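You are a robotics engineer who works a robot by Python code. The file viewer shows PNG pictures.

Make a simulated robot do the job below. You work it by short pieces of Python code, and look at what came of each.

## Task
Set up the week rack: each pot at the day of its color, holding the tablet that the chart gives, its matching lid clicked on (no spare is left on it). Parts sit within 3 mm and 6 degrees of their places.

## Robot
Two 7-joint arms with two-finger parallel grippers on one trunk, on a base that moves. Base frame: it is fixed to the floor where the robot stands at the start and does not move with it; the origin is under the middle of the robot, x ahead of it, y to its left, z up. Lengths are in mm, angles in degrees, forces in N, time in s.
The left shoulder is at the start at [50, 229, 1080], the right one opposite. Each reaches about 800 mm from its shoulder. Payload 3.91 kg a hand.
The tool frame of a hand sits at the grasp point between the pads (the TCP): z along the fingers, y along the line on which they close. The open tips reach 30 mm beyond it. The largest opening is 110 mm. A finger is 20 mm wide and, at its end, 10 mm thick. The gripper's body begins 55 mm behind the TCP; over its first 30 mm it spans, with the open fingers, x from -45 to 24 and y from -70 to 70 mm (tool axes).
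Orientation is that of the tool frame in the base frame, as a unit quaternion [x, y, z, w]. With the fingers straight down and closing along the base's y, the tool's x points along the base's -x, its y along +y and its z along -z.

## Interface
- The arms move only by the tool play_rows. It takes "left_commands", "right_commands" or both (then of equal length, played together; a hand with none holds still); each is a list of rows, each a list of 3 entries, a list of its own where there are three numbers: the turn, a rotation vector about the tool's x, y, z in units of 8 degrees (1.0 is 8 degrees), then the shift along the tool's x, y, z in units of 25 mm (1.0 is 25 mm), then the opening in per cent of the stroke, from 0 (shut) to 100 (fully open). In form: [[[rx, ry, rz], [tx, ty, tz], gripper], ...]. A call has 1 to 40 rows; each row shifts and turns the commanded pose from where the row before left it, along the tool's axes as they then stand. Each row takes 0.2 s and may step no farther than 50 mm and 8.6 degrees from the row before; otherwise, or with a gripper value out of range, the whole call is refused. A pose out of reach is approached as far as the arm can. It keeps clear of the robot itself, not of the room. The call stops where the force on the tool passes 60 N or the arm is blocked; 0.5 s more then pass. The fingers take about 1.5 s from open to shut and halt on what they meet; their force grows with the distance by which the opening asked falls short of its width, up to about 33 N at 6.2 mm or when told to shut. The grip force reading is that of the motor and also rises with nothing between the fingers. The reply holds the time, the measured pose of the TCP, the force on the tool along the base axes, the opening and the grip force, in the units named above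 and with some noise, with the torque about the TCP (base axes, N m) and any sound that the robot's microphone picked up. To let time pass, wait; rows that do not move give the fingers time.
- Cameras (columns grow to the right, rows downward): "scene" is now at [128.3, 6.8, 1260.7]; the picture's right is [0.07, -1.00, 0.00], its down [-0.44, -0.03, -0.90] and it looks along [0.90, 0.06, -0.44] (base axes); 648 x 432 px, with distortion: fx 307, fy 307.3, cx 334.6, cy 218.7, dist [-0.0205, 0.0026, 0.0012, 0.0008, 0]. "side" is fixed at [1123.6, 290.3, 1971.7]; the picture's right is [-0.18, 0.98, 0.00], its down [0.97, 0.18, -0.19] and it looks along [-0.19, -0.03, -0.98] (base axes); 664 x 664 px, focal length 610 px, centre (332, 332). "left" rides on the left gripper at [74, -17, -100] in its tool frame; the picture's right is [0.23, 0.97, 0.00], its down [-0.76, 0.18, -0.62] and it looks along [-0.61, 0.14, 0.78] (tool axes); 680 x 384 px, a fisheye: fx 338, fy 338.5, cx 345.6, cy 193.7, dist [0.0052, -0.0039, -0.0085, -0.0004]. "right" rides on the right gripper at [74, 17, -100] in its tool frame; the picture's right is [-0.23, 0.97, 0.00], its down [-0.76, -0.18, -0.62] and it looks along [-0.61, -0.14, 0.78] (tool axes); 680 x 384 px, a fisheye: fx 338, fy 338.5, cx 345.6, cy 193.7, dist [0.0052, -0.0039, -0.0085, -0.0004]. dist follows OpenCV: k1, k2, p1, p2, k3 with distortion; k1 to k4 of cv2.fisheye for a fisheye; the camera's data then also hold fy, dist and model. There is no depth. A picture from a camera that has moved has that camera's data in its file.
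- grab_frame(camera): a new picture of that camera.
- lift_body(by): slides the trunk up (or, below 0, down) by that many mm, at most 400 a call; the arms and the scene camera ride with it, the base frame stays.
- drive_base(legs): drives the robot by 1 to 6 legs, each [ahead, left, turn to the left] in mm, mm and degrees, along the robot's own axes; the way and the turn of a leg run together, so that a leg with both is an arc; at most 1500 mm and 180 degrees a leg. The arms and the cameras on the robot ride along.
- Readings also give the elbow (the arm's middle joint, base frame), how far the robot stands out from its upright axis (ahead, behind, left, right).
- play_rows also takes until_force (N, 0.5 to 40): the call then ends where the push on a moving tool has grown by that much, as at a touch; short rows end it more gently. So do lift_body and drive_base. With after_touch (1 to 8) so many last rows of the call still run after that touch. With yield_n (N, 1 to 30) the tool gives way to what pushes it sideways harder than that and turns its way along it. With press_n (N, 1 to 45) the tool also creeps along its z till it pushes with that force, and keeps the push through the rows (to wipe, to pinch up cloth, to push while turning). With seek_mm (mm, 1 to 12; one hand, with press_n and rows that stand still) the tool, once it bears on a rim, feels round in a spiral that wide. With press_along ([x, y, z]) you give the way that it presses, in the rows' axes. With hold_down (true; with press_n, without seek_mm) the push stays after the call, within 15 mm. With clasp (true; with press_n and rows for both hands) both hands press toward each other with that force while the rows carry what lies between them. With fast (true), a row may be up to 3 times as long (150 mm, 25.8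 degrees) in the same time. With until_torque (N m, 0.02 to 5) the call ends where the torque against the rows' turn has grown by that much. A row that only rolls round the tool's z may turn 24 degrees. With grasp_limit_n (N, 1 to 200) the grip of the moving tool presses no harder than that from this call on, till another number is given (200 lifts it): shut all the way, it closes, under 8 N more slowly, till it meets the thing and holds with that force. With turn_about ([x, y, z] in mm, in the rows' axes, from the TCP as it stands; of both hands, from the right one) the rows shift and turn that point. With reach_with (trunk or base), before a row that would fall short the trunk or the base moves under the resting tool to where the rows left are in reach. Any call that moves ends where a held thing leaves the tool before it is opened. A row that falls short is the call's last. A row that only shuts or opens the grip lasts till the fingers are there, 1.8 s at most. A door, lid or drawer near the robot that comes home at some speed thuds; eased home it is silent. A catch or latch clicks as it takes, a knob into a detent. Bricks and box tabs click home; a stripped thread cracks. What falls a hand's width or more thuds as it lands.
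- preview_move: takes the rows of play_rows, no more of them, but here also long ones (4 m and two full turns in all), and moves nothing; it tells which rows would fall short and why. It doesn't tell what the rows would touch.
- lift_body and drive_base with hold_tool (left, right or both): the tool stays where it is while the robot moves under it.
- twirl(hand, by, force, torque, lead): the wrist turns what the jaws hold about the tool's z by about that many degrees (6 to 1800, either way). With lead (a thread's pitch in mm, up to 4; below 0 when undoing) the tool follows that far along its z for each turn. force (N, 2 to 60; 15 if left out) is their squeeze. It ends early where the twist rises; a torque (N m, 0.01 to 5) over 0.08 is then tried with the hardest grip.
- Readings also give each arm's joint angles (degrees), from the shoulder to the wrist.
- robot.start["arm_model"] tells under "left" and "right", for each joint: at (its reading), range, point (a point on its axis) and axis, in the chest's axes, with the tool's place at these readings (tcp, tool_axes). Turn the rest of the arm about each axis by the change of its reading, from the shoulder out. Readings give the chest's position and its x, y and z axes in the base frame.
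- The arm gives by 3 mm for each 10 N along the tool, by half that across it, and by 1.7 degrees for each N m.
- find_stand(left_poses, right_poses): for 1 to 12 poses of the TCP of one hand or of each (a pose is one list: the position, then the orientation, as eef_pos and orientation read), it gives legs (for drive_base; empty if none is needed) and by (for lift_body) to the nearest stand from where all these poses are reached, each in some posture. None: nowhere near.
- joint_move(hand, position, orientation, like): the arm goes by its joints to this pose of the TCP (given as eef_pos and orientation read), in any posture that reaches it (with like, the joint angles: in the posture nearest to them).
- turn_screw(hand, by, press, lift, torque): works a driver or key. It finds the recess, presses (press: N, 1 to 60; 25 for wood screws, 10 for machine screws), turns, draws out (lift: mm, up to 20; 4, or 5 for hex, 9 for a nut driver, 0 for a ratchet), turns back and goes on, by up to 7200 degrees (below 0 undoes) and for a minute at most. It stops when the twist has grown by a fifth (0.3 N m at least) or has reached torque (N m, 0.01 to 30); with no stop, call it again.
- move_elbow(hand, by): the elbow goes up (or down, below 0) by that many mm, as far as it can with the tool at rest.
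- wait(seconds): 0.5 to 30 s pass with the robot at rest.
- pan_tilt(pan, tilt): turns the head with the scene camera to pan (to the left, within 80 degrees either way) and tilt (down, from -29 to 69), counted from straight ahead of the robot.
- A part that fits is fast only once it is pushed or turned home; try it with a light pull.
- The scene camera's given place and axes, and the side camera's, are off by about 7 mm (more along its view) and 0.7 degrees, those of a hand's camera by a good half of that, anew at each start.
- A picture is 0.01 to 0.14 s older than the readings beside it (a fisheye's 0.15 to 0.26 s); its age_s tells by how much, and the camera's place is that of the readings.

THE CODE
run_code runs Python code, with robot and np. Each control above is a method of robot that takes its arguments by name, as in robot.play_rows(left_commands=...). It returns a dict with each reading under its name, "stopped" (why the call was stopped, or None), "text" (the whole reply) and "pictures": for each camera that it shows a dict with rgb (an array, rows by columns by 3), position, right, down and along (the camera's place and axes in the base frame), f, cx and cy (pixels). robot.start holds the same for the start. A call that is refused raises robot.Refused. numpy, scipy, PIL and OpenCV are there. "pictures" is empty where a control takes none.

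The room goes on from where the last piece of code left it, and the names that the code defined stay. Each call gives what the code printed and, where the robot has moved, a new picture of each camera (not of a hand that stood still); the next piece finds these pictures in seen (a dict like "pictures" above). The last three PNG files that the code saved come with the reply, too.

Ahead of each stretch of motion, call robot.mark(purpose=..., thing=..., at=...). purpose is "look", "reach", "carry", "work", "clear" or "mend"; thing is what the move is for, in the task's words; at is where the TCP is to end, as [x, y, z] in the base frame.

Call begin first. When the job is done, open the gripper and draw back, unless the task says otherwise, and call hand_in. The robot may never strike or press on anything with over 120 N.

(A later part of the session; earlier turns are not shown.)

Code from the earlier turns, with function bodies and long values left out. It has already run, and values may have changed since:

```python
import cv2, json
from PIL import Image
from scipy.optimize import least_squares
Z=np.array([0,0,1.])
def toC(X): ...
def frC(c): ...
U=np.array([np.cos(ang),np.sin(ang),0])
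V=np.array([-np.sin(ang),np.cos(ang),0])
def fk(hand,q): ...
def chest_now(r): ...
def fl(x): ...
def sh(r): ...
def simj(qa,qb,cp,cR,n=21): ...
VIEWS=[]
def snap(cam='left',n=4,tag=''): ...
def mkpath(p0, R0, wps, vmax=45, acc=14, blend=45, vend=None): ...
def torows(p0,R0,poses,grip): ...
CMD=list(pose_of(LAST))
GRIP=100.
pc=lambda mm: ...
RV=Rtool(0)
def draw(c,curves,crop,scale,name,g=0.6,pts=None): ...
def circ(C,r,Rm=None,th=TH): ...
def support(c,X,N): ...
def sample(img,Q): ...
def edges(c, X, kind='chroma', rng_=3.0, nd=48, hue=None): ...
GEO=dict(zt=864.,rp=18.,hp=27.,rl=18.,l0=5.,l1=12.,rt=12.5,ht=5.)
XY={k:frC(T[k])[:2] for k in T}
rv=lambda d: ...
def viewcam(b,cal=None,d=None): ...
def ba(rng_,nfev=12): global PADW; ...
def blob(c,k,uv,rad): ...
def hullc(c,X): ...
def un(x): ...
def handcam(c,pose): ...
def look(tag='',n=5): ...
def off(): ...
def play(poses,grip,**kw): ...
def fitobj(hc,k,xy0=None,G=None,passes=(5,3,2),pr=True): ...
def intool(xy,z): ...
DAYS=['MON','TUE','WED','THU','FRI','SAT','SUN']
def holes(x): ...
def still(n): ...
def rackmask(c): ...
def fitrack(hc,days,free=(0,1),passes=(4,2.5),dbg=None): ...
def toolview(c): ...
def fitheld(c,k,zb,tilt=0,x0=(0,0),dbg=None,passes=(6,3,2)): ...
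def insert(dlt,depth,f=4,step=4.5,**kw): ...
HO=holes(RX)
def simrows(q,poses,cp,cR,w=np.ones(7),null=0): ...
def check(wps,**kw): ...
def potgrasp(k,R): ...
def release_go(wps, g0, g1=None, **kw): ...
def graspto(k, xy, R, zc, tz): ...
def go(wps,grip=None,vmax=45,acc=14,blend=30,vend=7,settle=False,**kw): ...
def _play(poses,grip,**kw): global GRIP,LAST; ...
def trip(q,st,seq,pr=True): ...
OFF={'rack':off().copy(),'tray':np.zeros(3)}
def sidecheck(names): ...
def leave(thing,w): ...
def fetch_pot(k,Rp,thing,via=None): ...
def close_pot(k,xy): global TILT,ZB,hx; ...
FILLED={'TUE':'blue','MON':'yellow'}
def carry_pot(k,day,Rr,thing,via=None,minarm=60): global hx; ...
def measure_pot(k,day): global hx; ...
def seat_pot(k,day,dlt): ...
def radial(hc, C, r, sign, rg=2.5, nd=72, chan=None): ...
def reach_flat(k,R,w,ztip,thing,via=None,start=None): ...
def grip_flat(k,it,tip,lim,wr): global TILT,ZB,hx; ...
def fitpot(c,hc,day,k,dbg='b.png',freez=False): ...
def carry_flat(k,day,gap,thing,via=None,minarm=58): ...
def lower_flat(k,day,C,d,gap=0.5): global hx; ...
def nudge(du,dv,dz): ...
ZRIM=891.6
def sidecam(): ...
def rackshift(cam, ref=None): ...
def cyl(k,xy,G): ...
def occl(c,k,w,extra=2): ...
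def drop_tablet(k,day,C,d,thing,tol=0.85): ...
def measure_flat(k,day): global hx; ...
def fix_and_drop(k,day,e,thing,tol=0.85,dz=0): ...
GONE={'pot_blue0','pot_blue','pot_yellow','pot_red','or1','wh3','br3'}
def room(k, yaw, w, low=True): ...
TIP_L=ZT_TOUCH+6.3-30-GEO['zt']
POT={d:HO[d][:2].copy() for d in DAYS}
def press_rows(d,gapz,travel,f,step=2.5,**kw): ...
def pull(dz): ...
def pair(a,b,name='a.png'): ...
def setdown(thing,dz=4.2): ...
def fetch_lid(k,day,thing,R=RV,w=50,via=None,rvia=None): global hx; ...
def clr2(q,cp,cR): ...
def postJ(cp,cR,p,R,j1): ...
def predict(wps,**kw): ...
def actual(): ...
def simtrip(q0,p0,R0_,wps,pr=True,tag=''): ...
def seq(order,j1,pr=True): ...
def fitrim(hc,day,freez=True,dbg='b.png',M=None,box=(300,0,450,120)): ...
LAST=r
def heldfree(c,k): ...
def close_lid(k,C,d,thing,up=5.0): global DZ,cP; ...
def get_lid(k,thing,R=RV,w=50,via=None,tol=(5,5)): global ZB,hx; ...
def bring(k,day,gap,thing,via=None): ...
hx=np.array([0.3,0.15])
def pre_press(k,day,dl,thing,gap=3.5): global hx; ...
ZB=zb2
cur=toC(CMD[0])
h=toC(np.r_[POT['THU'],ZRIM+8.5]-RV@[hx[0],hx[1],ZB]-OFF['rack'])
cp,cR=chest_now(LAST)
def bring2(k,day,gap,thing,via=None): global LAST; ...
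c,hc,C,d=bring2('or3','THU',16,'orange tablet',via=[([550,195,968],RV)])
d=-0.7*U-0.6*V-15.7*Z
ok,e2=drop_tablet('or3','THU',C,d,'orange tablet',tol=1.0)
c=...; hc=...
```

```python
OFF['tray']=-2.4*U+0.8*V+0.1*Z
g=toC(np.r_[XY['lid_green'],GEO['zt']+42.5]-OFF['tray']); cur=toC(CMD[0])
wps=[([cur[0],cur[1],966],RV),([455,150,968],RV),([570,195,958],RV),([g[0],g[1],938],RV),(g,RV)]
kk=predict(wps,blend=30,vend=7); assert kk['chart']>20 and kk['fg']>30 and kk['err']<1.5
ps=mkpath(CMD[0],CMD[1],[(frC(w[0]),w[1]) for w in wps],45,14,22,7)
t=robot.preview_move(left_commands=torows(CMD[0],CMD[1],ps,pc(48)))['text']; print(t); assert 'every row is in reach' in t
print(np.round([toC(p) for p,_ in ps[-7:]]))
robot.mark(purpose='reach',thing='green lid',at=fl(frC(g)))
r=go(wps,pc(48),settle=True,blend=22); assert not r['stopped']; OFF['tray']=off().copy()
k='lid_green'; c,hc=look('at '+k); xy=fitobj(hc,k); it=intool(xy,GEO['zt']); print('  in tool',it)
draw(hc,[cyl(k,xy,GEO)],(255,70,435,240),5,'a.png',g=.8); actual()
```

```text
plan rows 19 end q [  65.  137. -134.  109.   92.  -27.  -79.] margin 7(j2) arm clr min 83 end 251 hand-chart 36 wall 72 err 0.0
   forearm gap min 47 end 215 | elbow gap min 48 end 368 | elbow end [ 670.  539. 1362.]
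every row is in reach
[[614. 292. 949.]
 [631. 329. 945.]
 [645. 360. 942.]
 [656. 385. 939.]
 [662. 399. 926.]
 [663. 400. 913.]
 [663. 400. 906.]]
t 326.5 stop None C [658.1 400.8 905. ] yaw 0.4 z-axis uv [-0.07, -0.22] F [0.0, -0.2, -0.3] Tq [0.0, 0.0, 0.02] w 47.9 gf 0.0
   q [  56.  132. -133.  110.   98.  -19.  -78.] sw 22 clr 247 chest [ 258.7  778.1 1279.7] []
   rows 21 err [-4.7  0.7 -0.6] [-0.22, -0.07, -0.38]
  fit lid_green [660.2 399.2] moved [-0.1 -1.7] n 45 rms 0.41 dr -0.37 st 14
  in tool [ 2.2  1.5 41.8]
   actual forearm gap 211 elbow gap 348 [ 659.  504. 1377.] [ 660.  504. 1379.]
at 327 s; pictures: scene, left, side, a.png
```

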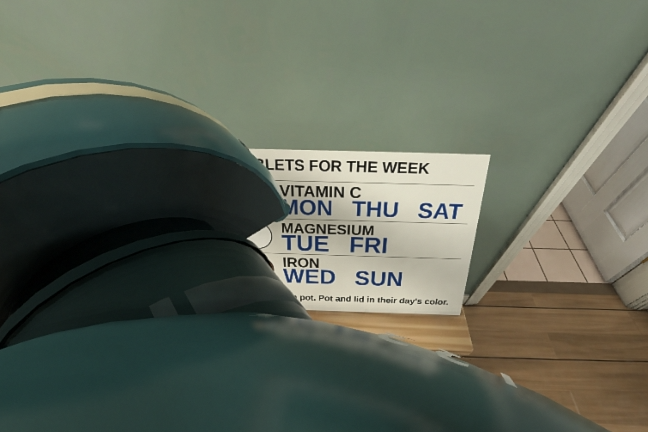

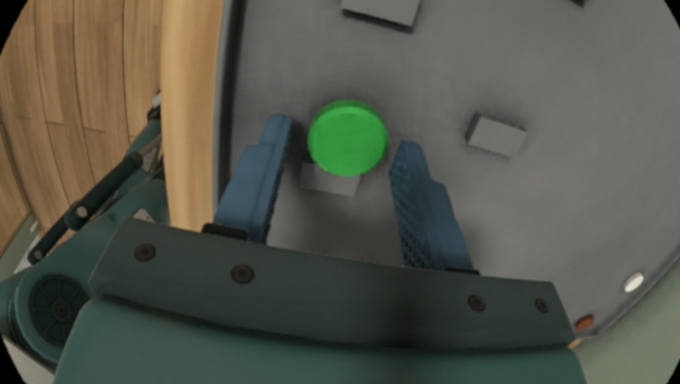

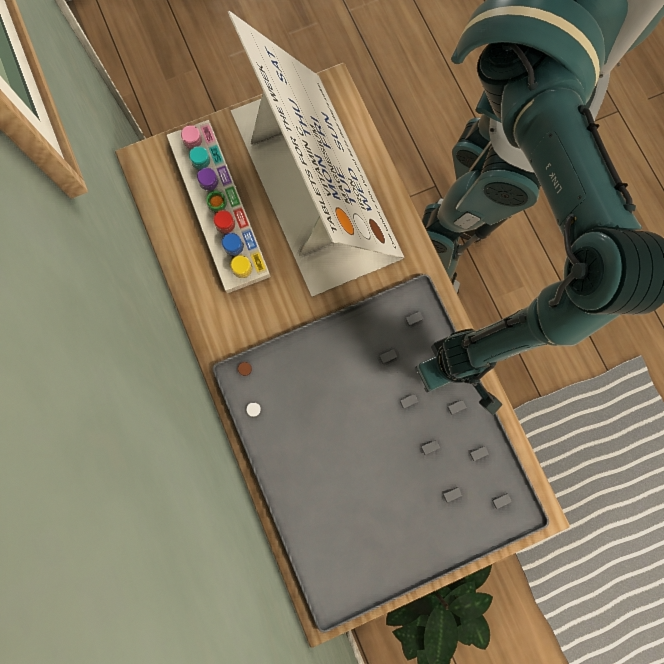

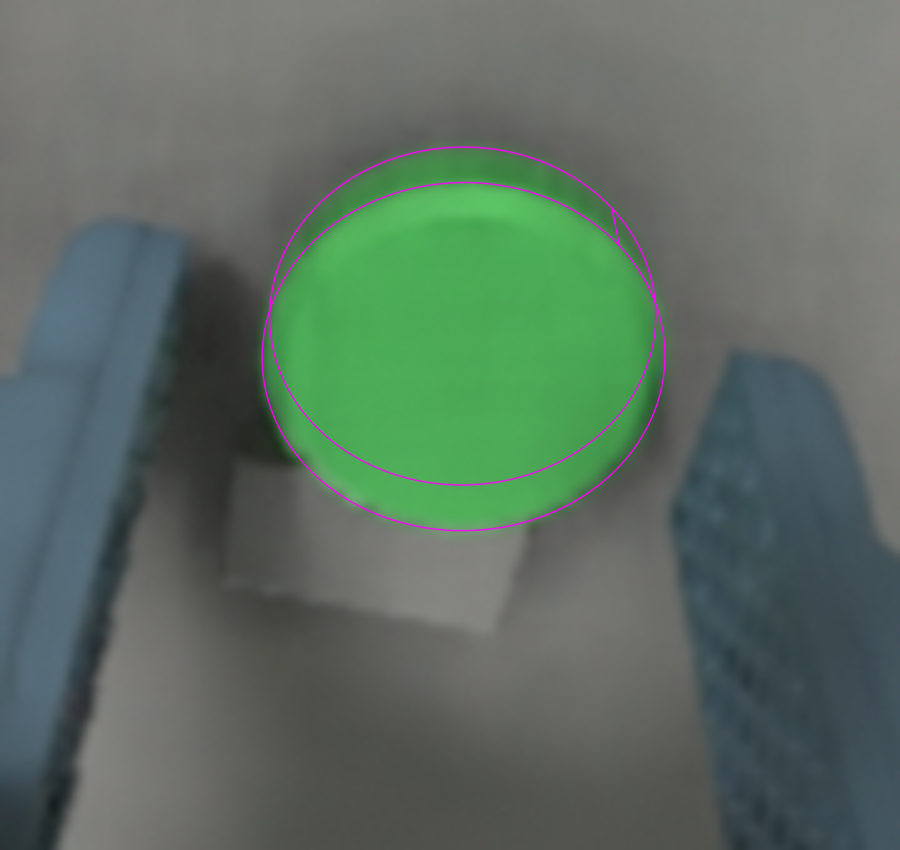

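```python
it2=it.copy(); it2[0]-=0.9
c,hc=grip_flat(k,it2,TIP_L+.1,28,(33,36.5)); hx[1]=0.15; GONE.add(k)
zb2=.5*(ZB+CMD[0][2]-GEO['zt']); hx[0]-=0.53*(zb2-ZB); ZB=zb2; print('  ZB',ZB,hx)
OFF['rack']=-2.2*U+0.0*V-0.4*Z
cur=toC(CMD[0]); h=toC(np.r_[POT['THU'],ZRIM+14]-RV@[hx[0],hx[1],ZB]-OFF['rack'])
base=[([cur[0],cur[1],942],RV),([570,195,962],RV),([455,149,968],RV),([h[0],h[1],968],RV)]
for ext in ([],[(h,RV)],[(h,RV),(h-[0,0,19],RV)]): kk=predict(base+ext,blend=28,vend=7)
```

```text
t 327.9 stop None C [659.1 400.2 902.6] yaw 0.5 z-axis uv [-0.03, -0.11] F [1.3, 0.3, -0.4] Tq [0.02, 0.02, -0.03] w 34.3 gf 25.9
   q [  57.  131. -134.  110.   98.  -19.  -79.] sw 22 clr 247 chest [ 258.7  778.  1279.7] []
   rows 3 err [-5.   1.5  0.1] [-0.11, -0.03, -0.49]
  held lid_green [0.78, 0.39] dr -0.19 rms 0.40 n 38 st 12
  ZB 39.4
  ZB 39.32430722001931 [0.8 0.1]
  plan rows 19 end q [ 61.  66. -73.  86.  79. -80. -22.] margin 10(j2) arm clr min 82 end 82 hand-chart 34 wall 71 err 0.1
   forearm gap min 46 end 46 | elbow gap min 40 end 40 | elbow end [ 456.  281. 1214.]
  plan rows 19 end q [ 59.  64. -74.  84.  78. -77. -23.] margin 10(j2) arm clr min 71 end 71 hand-chart 33 wall 72 err 0.1
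   forearm gap min 35 end 35 | elbow gap min 30 end 30 | elbow end [ 452.  282. 1207.]
  plan rows 19 end q [ 57.  63. -74.  82.  78. -75. -23.] margin 10(j2) arm clr min 62 end 62 hand-chart 34 wall 71 err 0.0
   forearm gap min 26 end 26 | elbow gap min 22 end 22 | elbow end [ 448.  282. 1200.]
at 328 s; pictures: scene, left, side, a.png
```

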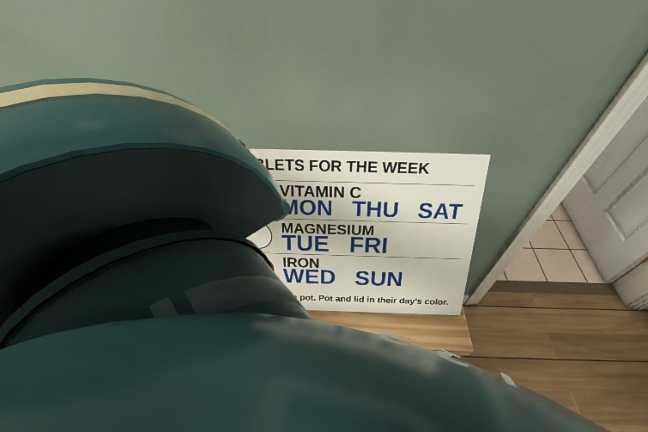

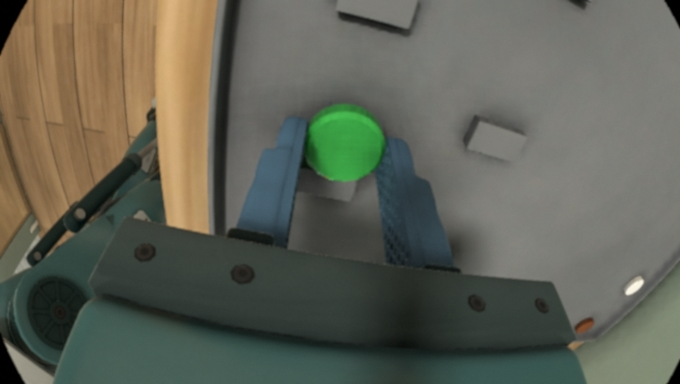

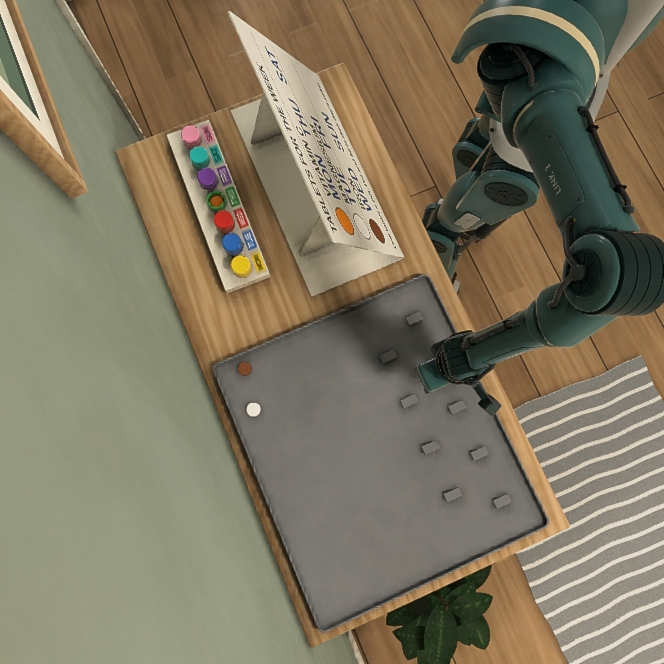

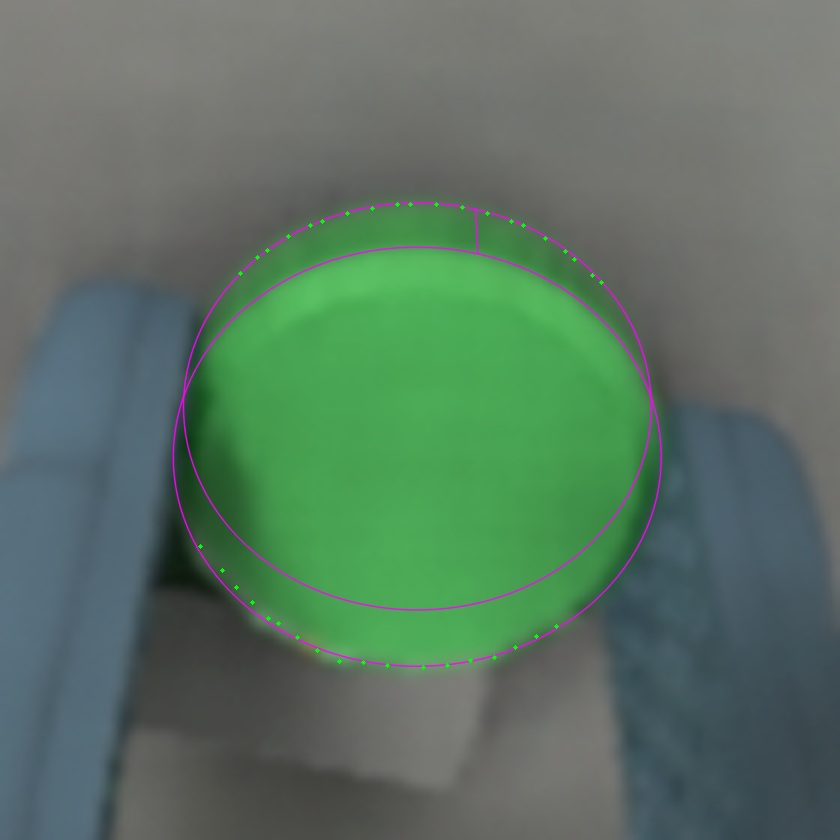

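```python
robot.mark(purpose='carry',thing='green lid',at=fl(frC(h-[0,0,14])))
r=go(base+[(h,RV)],settle=True,blend=26); assert not r['stopped'] and r['left_grip_width']>33; actual()
kk=predict([(h-[0,0,19],RV)])
if min(kk['fg'],kk['eg'])<21:
    r=robot.move_elbow(hand='left',by=20); LAST=r; sh(r); assert not r['stopped']; actual()
c,hc,C,d=measure_flat('lid_green','THU'); Cf=fitpot(c,hc,'THU','lid_green',dbg=None,freez=True)
```

```text
t 332.2 stop None C [186.6 152.5 942.9] yaw 0.5 z-axis uv [-0.03, -0.11] F [0.3, 0.2, 0.1] Tq [-0.04, -0.03, -0.04] w 34.2 gf 25.3
   q [ 60.  64. -74.  84.  78. -77. -22.] sw 90 clr 70 chest [ 260.3  778.1 1278. ] []
   rows 21 err [-3.5  0.5 -2.4] [-0.11, -0.03, -0.49]
   actual forearm gap 34 elbow gap 29 [ 451.  281. 1205.] [ 450.  282. 1205.]
  plan rows 2 end q [ 58.  63. -75.  82.  78. -75. -23.] margin 39(j6) arm clr min 62 end 62 hand-chart 34 wall 74 err 0.1
   forearm gap min 26 end 26 | elbow gap min 22 end 22 | elbow end [ 448.  282. 1199.]
  held lid_green [0.52, 0.08] dr 0.22 rms 0.53 n 37 st 7
  slip [-0.3 -0.1]
  pot THU [188.18, 152.63, 891.6] vs hole [1.6 1.6] [(24, -0.04, 0.32), (17, -0.09, 0.1)]
  pot-part [0.97, 0.34, -11.98]
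  pot THU [189.0, 152.83, 893.77] vs hole [2.4 1.8] [(22, 0.02, 0.21), (17, -0.06, 0.11)]
at 332 s; pictures: scene, left, side, a.png, b.png
```

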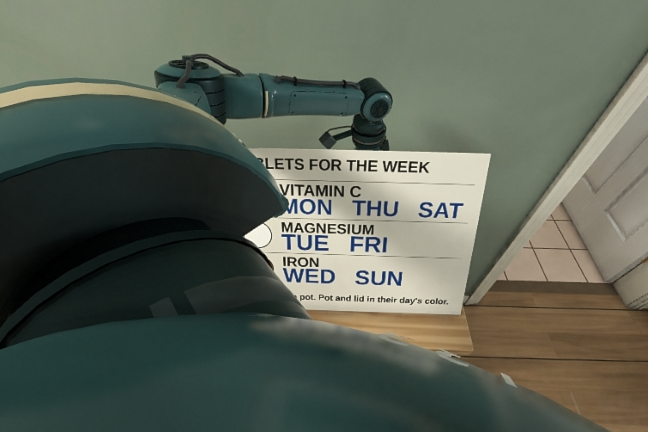

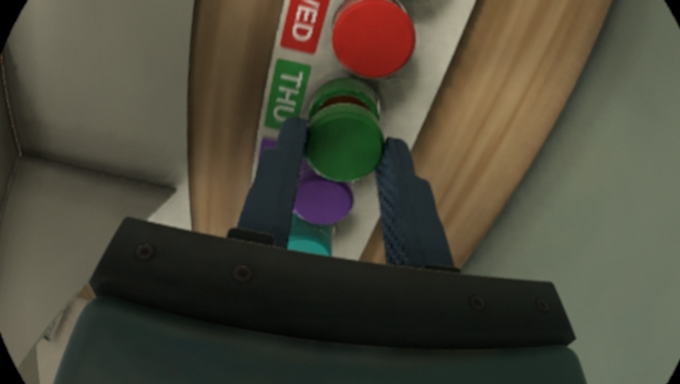

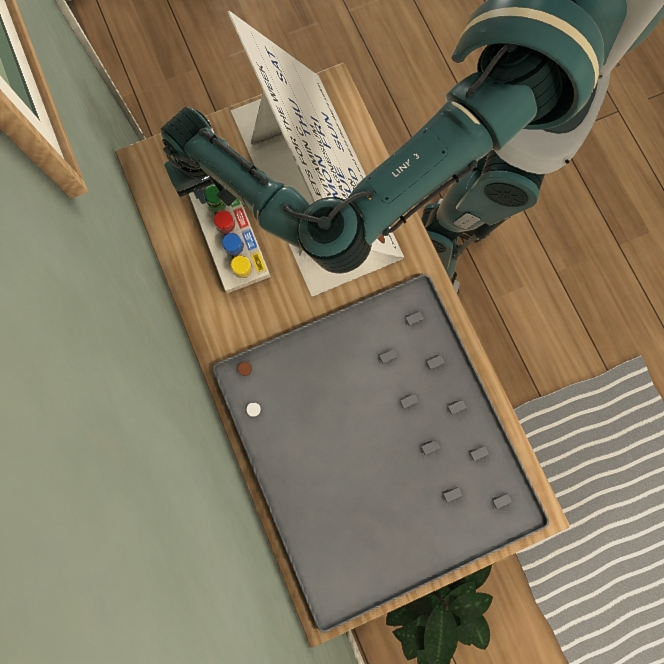

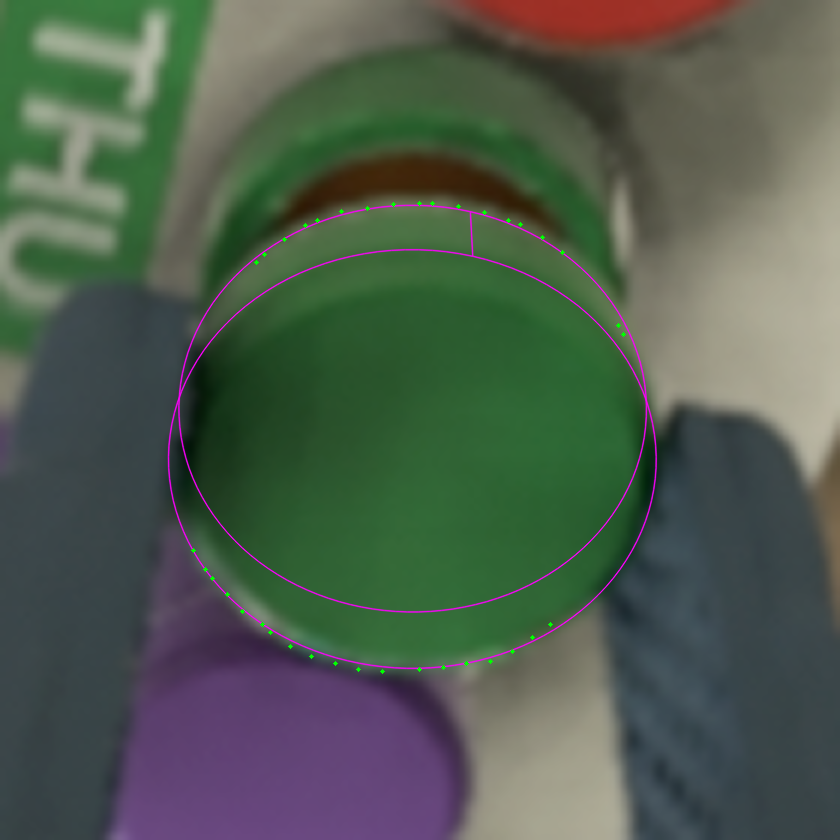

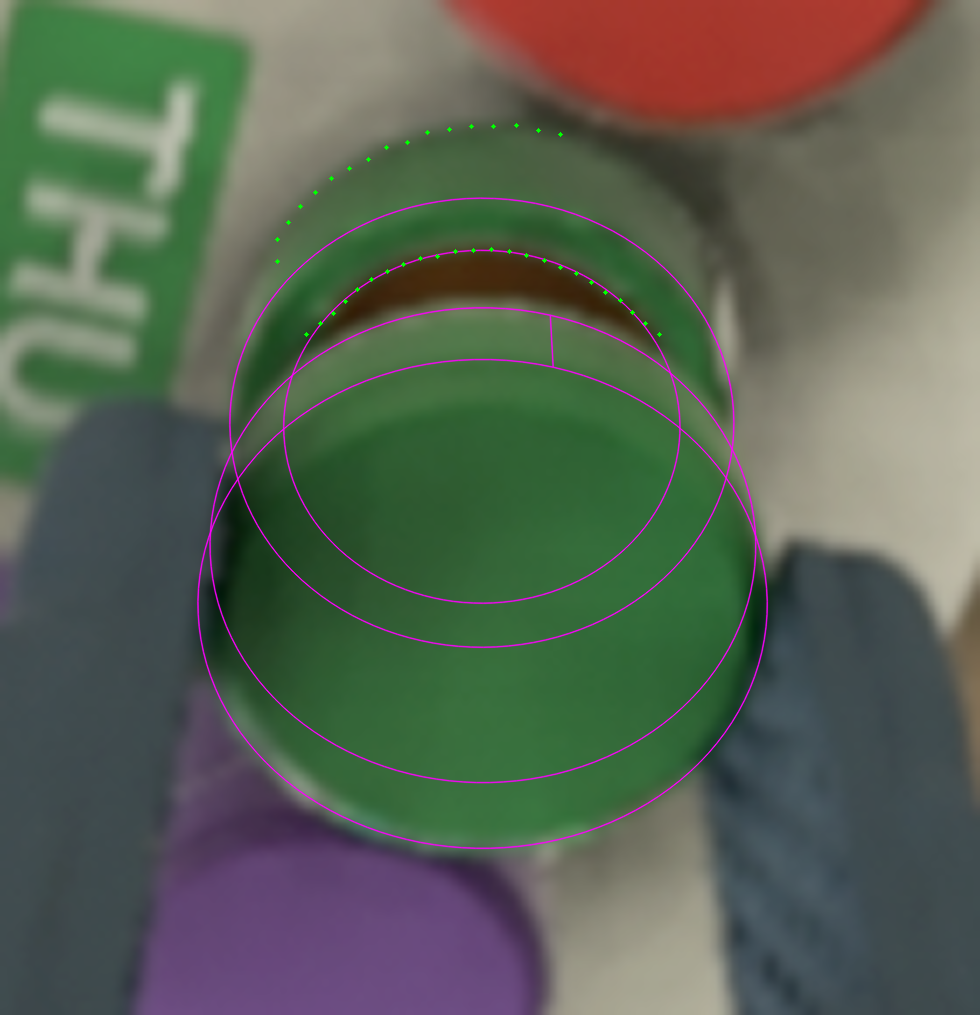

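```python
ok=close_lid('lid_green',C,0.4*U-0.15*V,'green lid'); actual()
```

```text
t 334.1 stop None C [187.2 151.8 927.6] yaw 0.5 z-axis uv [-0.07, -0.22] F [1.7, 1.0, 7.8] Tq [0.09, -0.07, 0.0] w 34.2 gf 26.4
   q [ 58.  63. -74.  81.  78. -75. -22.] sw 89 clr 62 chest [ 258.7  779.5 1279.2] [('heard', 'snap')]
   rows 8 err [-3.3 -0.   4.5] [-0.22, -0.07, -0.49]
   >> ['heard: snap']
  sunk 5.2
t 335.0 stop None C [188.  151.3 931.8] yaw 0.5 z-axis uv [-0.03, -0.11] F [-0.1, -0.6, -0.8] Tq [-0.01, 0.04, 0.04] w 34.2 gf 26.0
   q [ 58.  63. -74.  82.  78. -76. -22.] sw 89 clr 65 chest [ 260.   778.2 1279.3] []
   rows 4 err [-2.5 -0.6 -1.2] [-0.11, -0.03, -0.49]
  raised 4.2
   actual forearm gap 29 elbow gap 24 [ 448.  282. 1201.] [ 447.  283. 1201.]
at 335 s; pictures: scene, left, side, a.png
```

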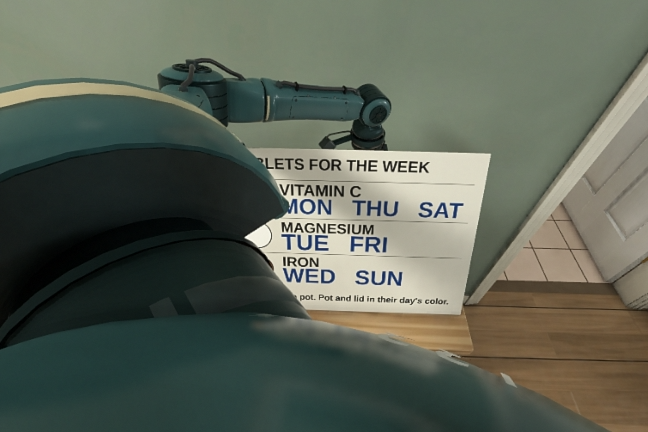

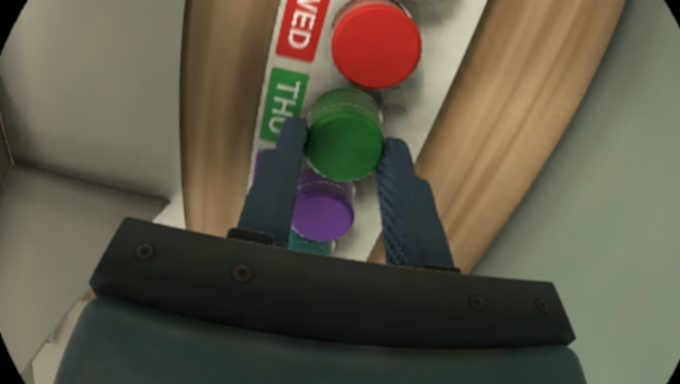

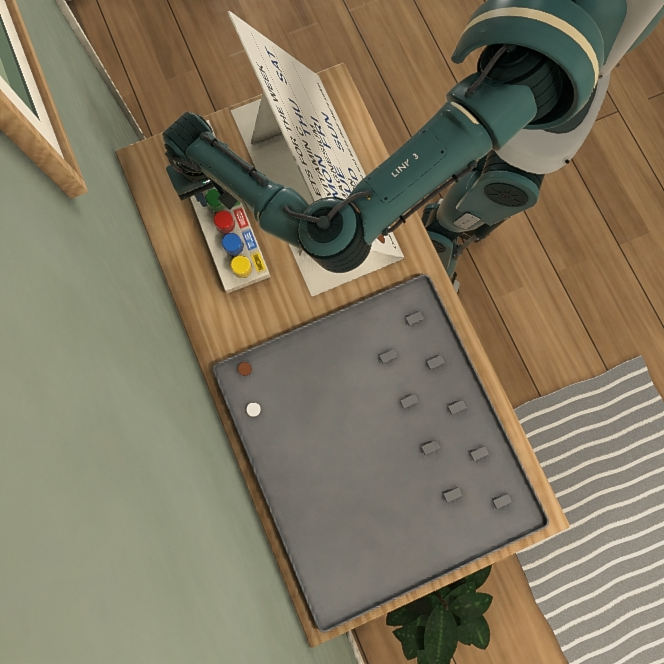

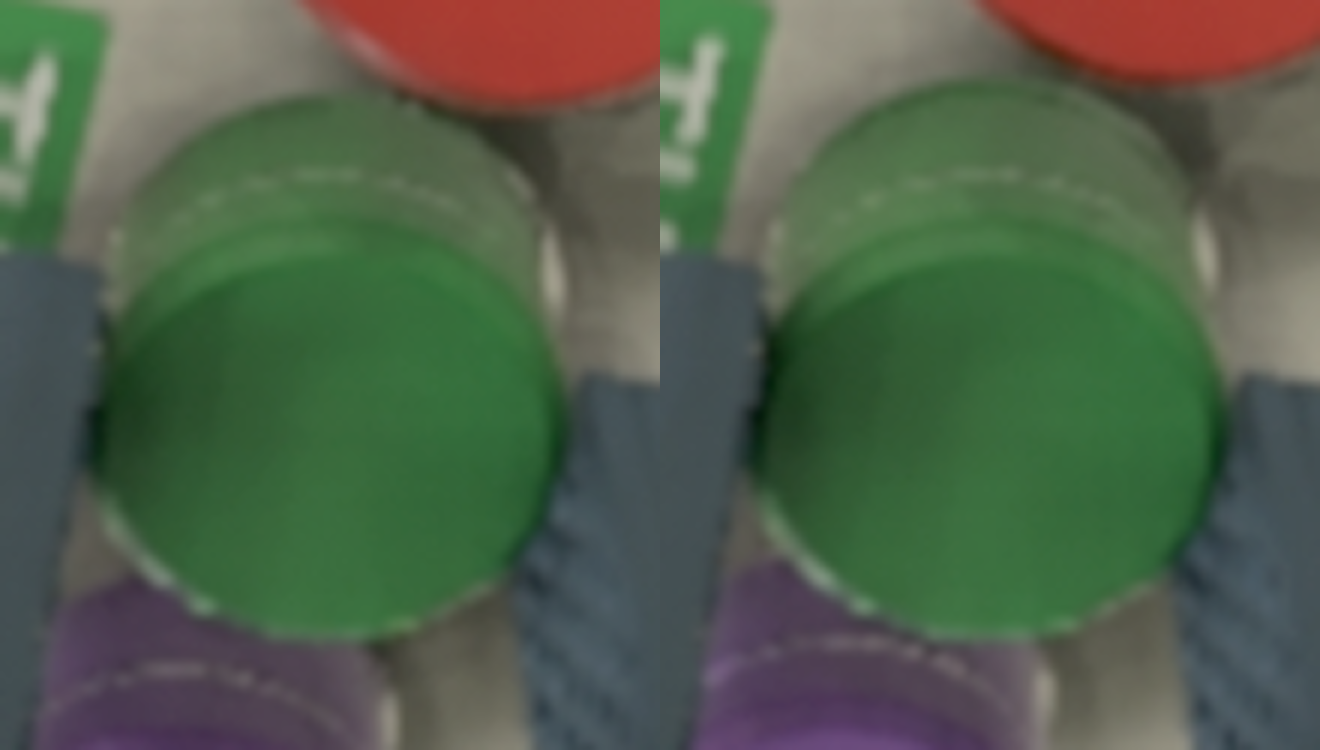

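```python
r=setdown('green lid',3.9)
c,hc=look('green done'); draw(hc,[],(290,60,420,200),6,'b.png',g=.7)
cur=toC(CMD[0]); wps=[([cur[0],cur[1],985],RV),([490,150,1020],RV)]
kk=predict(wps,blend=35,vend=9); assert kk['chart']>20 and kk['fg']>22 and kk['eg']>22 and kk['wall']>30
robot.mark(purpose='clear',thing='week rack',at=fl(frC(wps[-1][0])))
ps=mkpath(CMD[0],CMD[1],[(frC(w[0]),w[1]) for w in wps],45,14,35,9)
gr=[float(x) for x in np.linspace(GRIP,85,len(ps))]; gr[0]=GRIP
r=play(ps,gr); actual()
c=snap('side',6,'final side'); VIEWS.pop(); cam=viewcam(dict(c=c,cam='side',d=np.zeros(6)))
cur=[circ(np.r_[HO[d][:2],899.3],17.9) for d in DAYS]
draw(cam,cur,(155,110,285,300),6,'a.png',g=.9)
c,hc=look('final'); draw(hc,[],(230,150,430,300),6,'c.png',g=.8)
```

```text
t 335.9 stop None C [189.1 151.6 929.2] yaw 0.5 z-axis uv [-0.14, -0.08] F [-0.1, 0.2, 0.2] Tq [0.01, -0.01, -0.02] w 48.1 gf 0.1
   q [ 58.  63. -74.  82.  78. -75. -22.] sw 89 clr 63 chest [ 260.1  778.3 1279.4] []
   rows 3 err [-1.4 -0.3  0.1] [-0.08, -0.14, -0.49]
  plan rows 11 end q [ 55. 109. -81.  94. 100. -66. -57.] margin 34(j6) arm clr min 70 end 161 hand-chart 37 wall 72 err 0.1
   forearm gap min 34 end 125 | elbow gap min 29 end 247 | elbow end [ 621.  392. 1330.]
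t 338.5 stop None C [ 487.8  151.3 1021.4] yaw -0.1 z-axis uv [0.11, -0.03] F [0.1, -0.5, 1.0] Tq [-0.01, 0.0, -0.01] w 93.5 gf 0.1
   q [ 54. 110. -79.  95. 100. -66. -57.] sw 65 clr 159 chest [ 258.3  778.8 1278.2] []
   rows 11 err [-2.2  1.3  1.4] [-0.03, 0.11, 0.09]
   actual forearm gap 123 elbow gap 247 [ 619.  393. 1331.] [ 621.  393. 1331.]
at 339 s; pictures: scene, left, side, b.png, a.png, c.png
```

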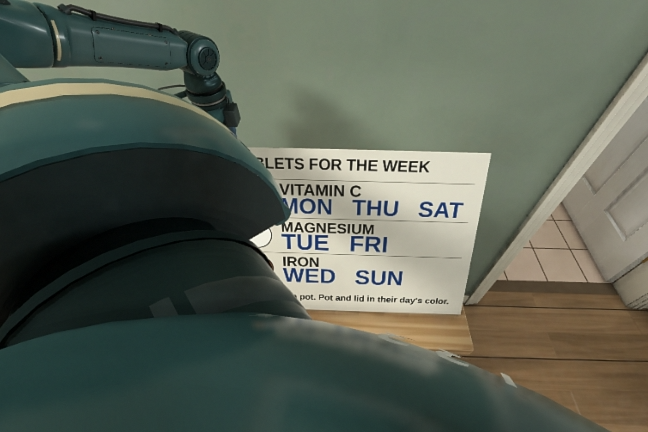

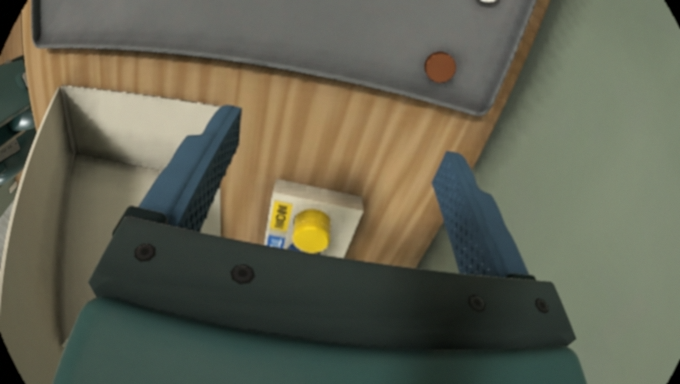

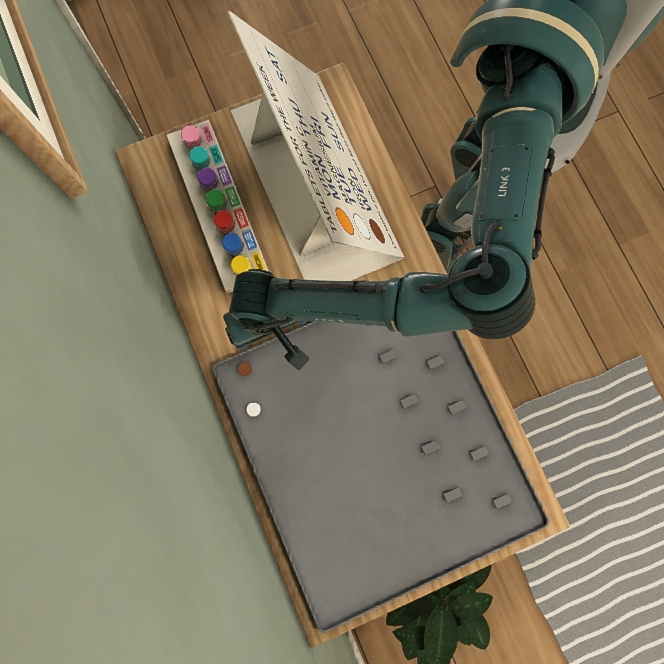

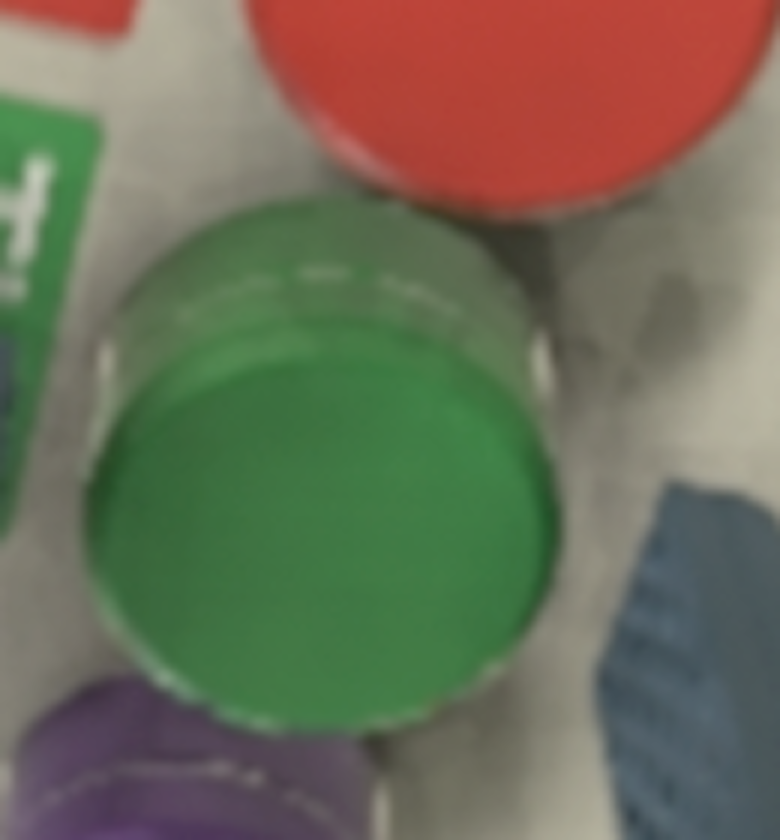

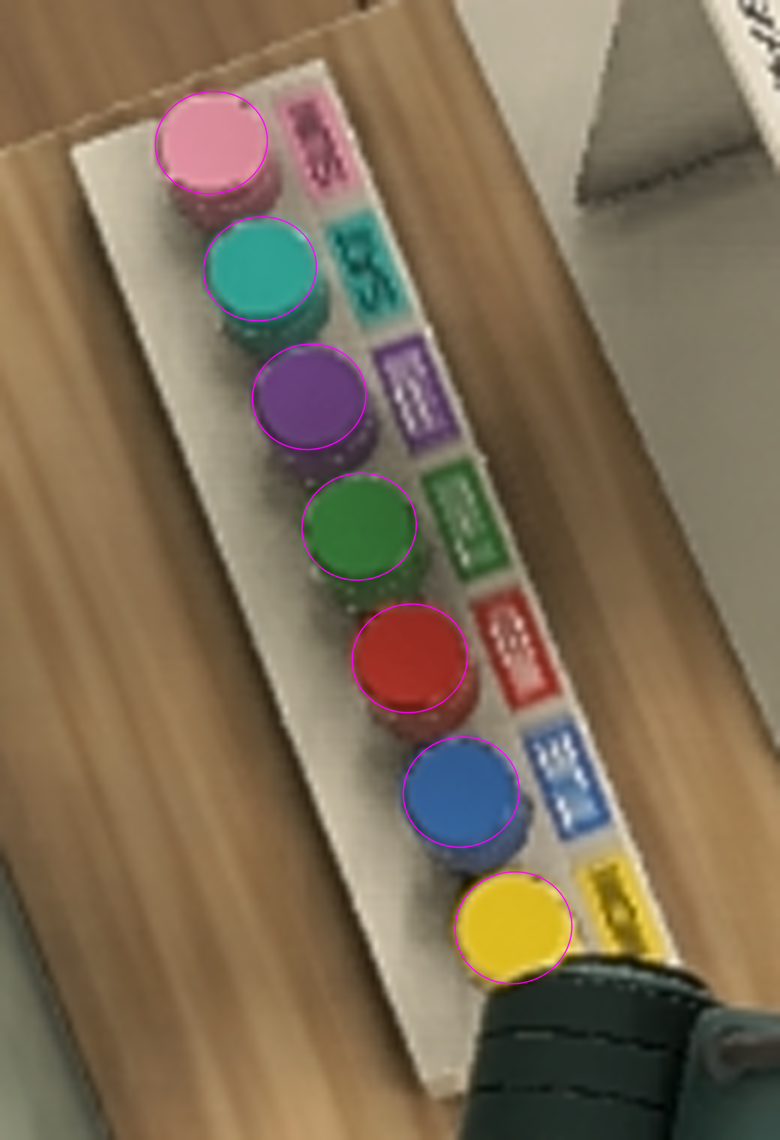

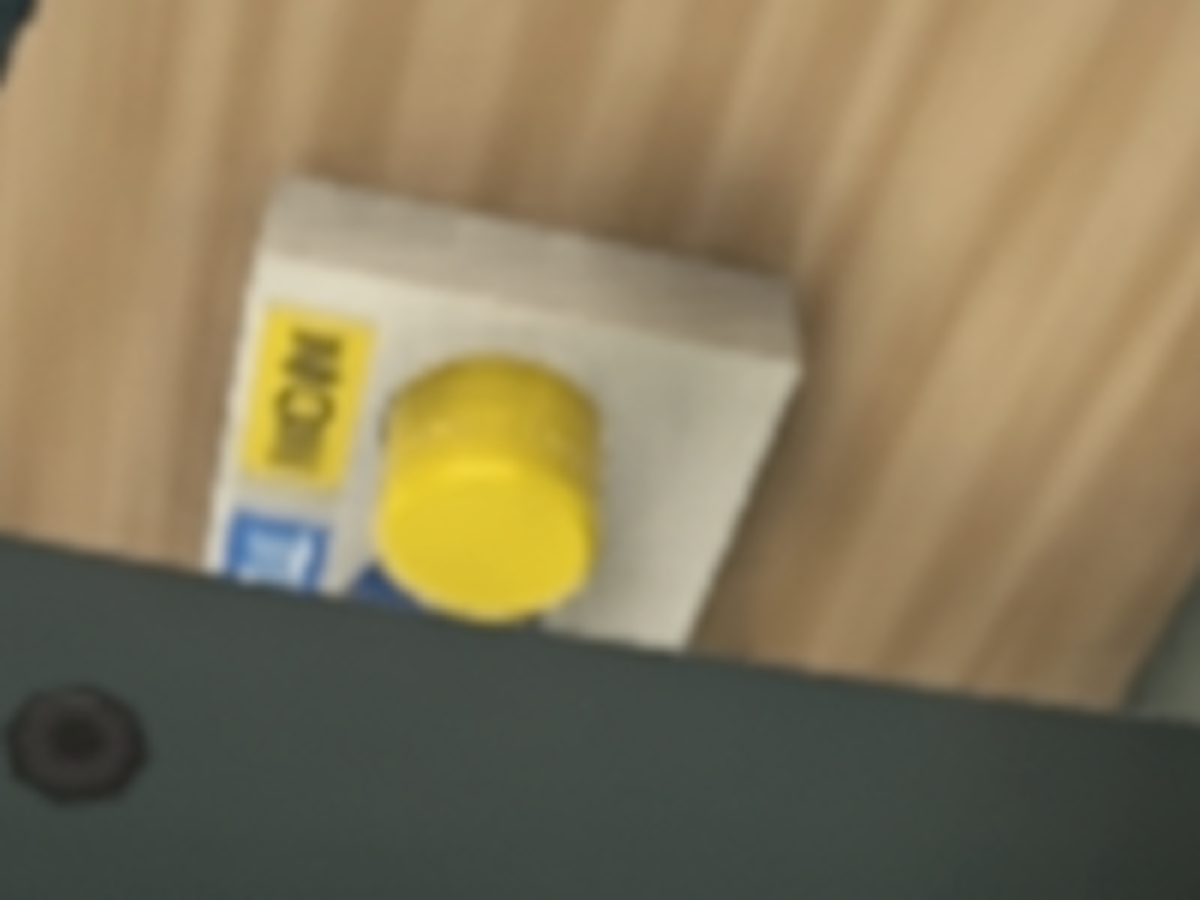

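```python
c=snap('side',8,'final side'); VIEWS.pop(); cam=viewcam(dict(c=c,cam='side',d=np.zeros(6)))
for d in DAYS:
    x=np.r_[HO[d][:2]]
    mod=lambda y:np.r_[circ([y[0],y[1],899.3],17.6),circ([y[0],y[1],897.5],17.9)]
    for rg in (2.5,1.5):
        N,Q,st,_,_=edges(cam,mod(x),'chroma',rg,72); m=(N[:,1]<.15)&(st>.3*np.median(st)); N,Q=N[m],Q[m]
        s=least_squares(lambda y:np.r_[support(cam,mod(y),N)[1]+y[2]-(N*Q).sum(1),y[2]*2],[*x,0],loss='soft_l1',f_scale=.3); x=s.x[:2]
    print(d,FILLED[d],np.round(toC([*x,0])[:2]-toC(HO[d])[:2],1),len(N))
sidecheck(['wh2','br1'])
a=np.asarray(robot.start['pictures']['side']['rgb']).astype(float); b=np.asarray(cam['rgb']).astype(float)
for nm,(x0,y0,x1,y1) in dict(chart_top=(225,5,275,70),chart_text=(300,140,390,245),rack_end=(160,112,180,150),rack_labels=(224,165,250,225),tray_corner=(290,600,340,640),plant=(390,600,490,660),frame=(20,120,100,200)).items():
    A=a[y0:y1,x0:x1].mean(-1); B=b[y0:y1,x0:x1].mean(-1); w=cv2.createHanningWindow(A.shape[::-1],cv2.CV_64F)
    sft,resp=cv2.phaseCorrelate(A-A.mean(),B-B.mean(),w); print(nm,np.round(sft,2),round(resp,2))
Image.fromarray(np.hstack([a,b]).clip(0,255).astype(np.uint8)).save('a.png')
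```

```text
MON yellow [-0.9 -0.3] 39
TUE blue [-0.2 -0.7] 39
WED red [-0.7 -0.1] 39
THU green [ 0.8 -0.1] 39
FRI purple [-0.  -0.1] 39
SAT teal [0.2 0.4] 39
SUN pink [-0.2  0.2] 39
  side {'wh2': [0.4, 0.9], 'br1': [-0.2, -0.4]}
chart_top [ 0.5 -0.4] 0.44
chart_text [ 0.1 -0. ] 0.96
rack_end [0.  0.1] 1.04
rack_labels [0.5 0.1] 0.83
tray_corner [0.1 0.1] 0.99
plant [0. 0.] 0.99
frame [-0. -0.] 0.98
at 339 s; pictures: a.png
```

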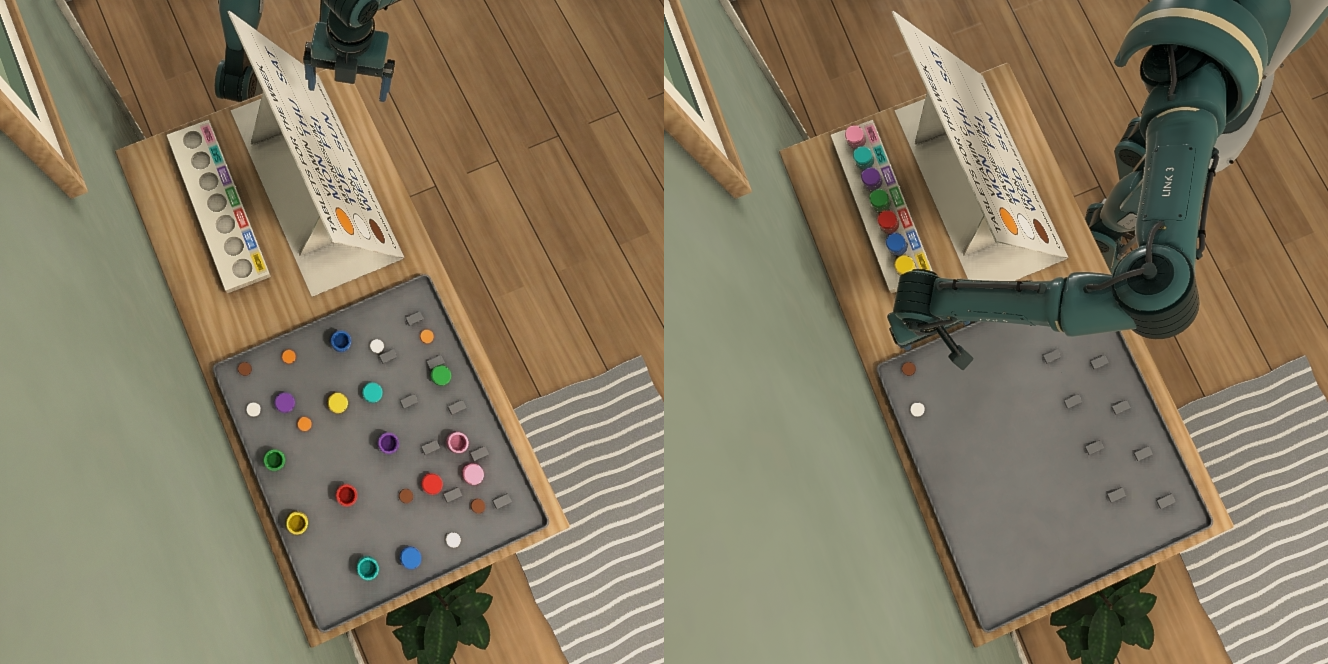

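Request:
hand_in()

```text
Handed in.
```

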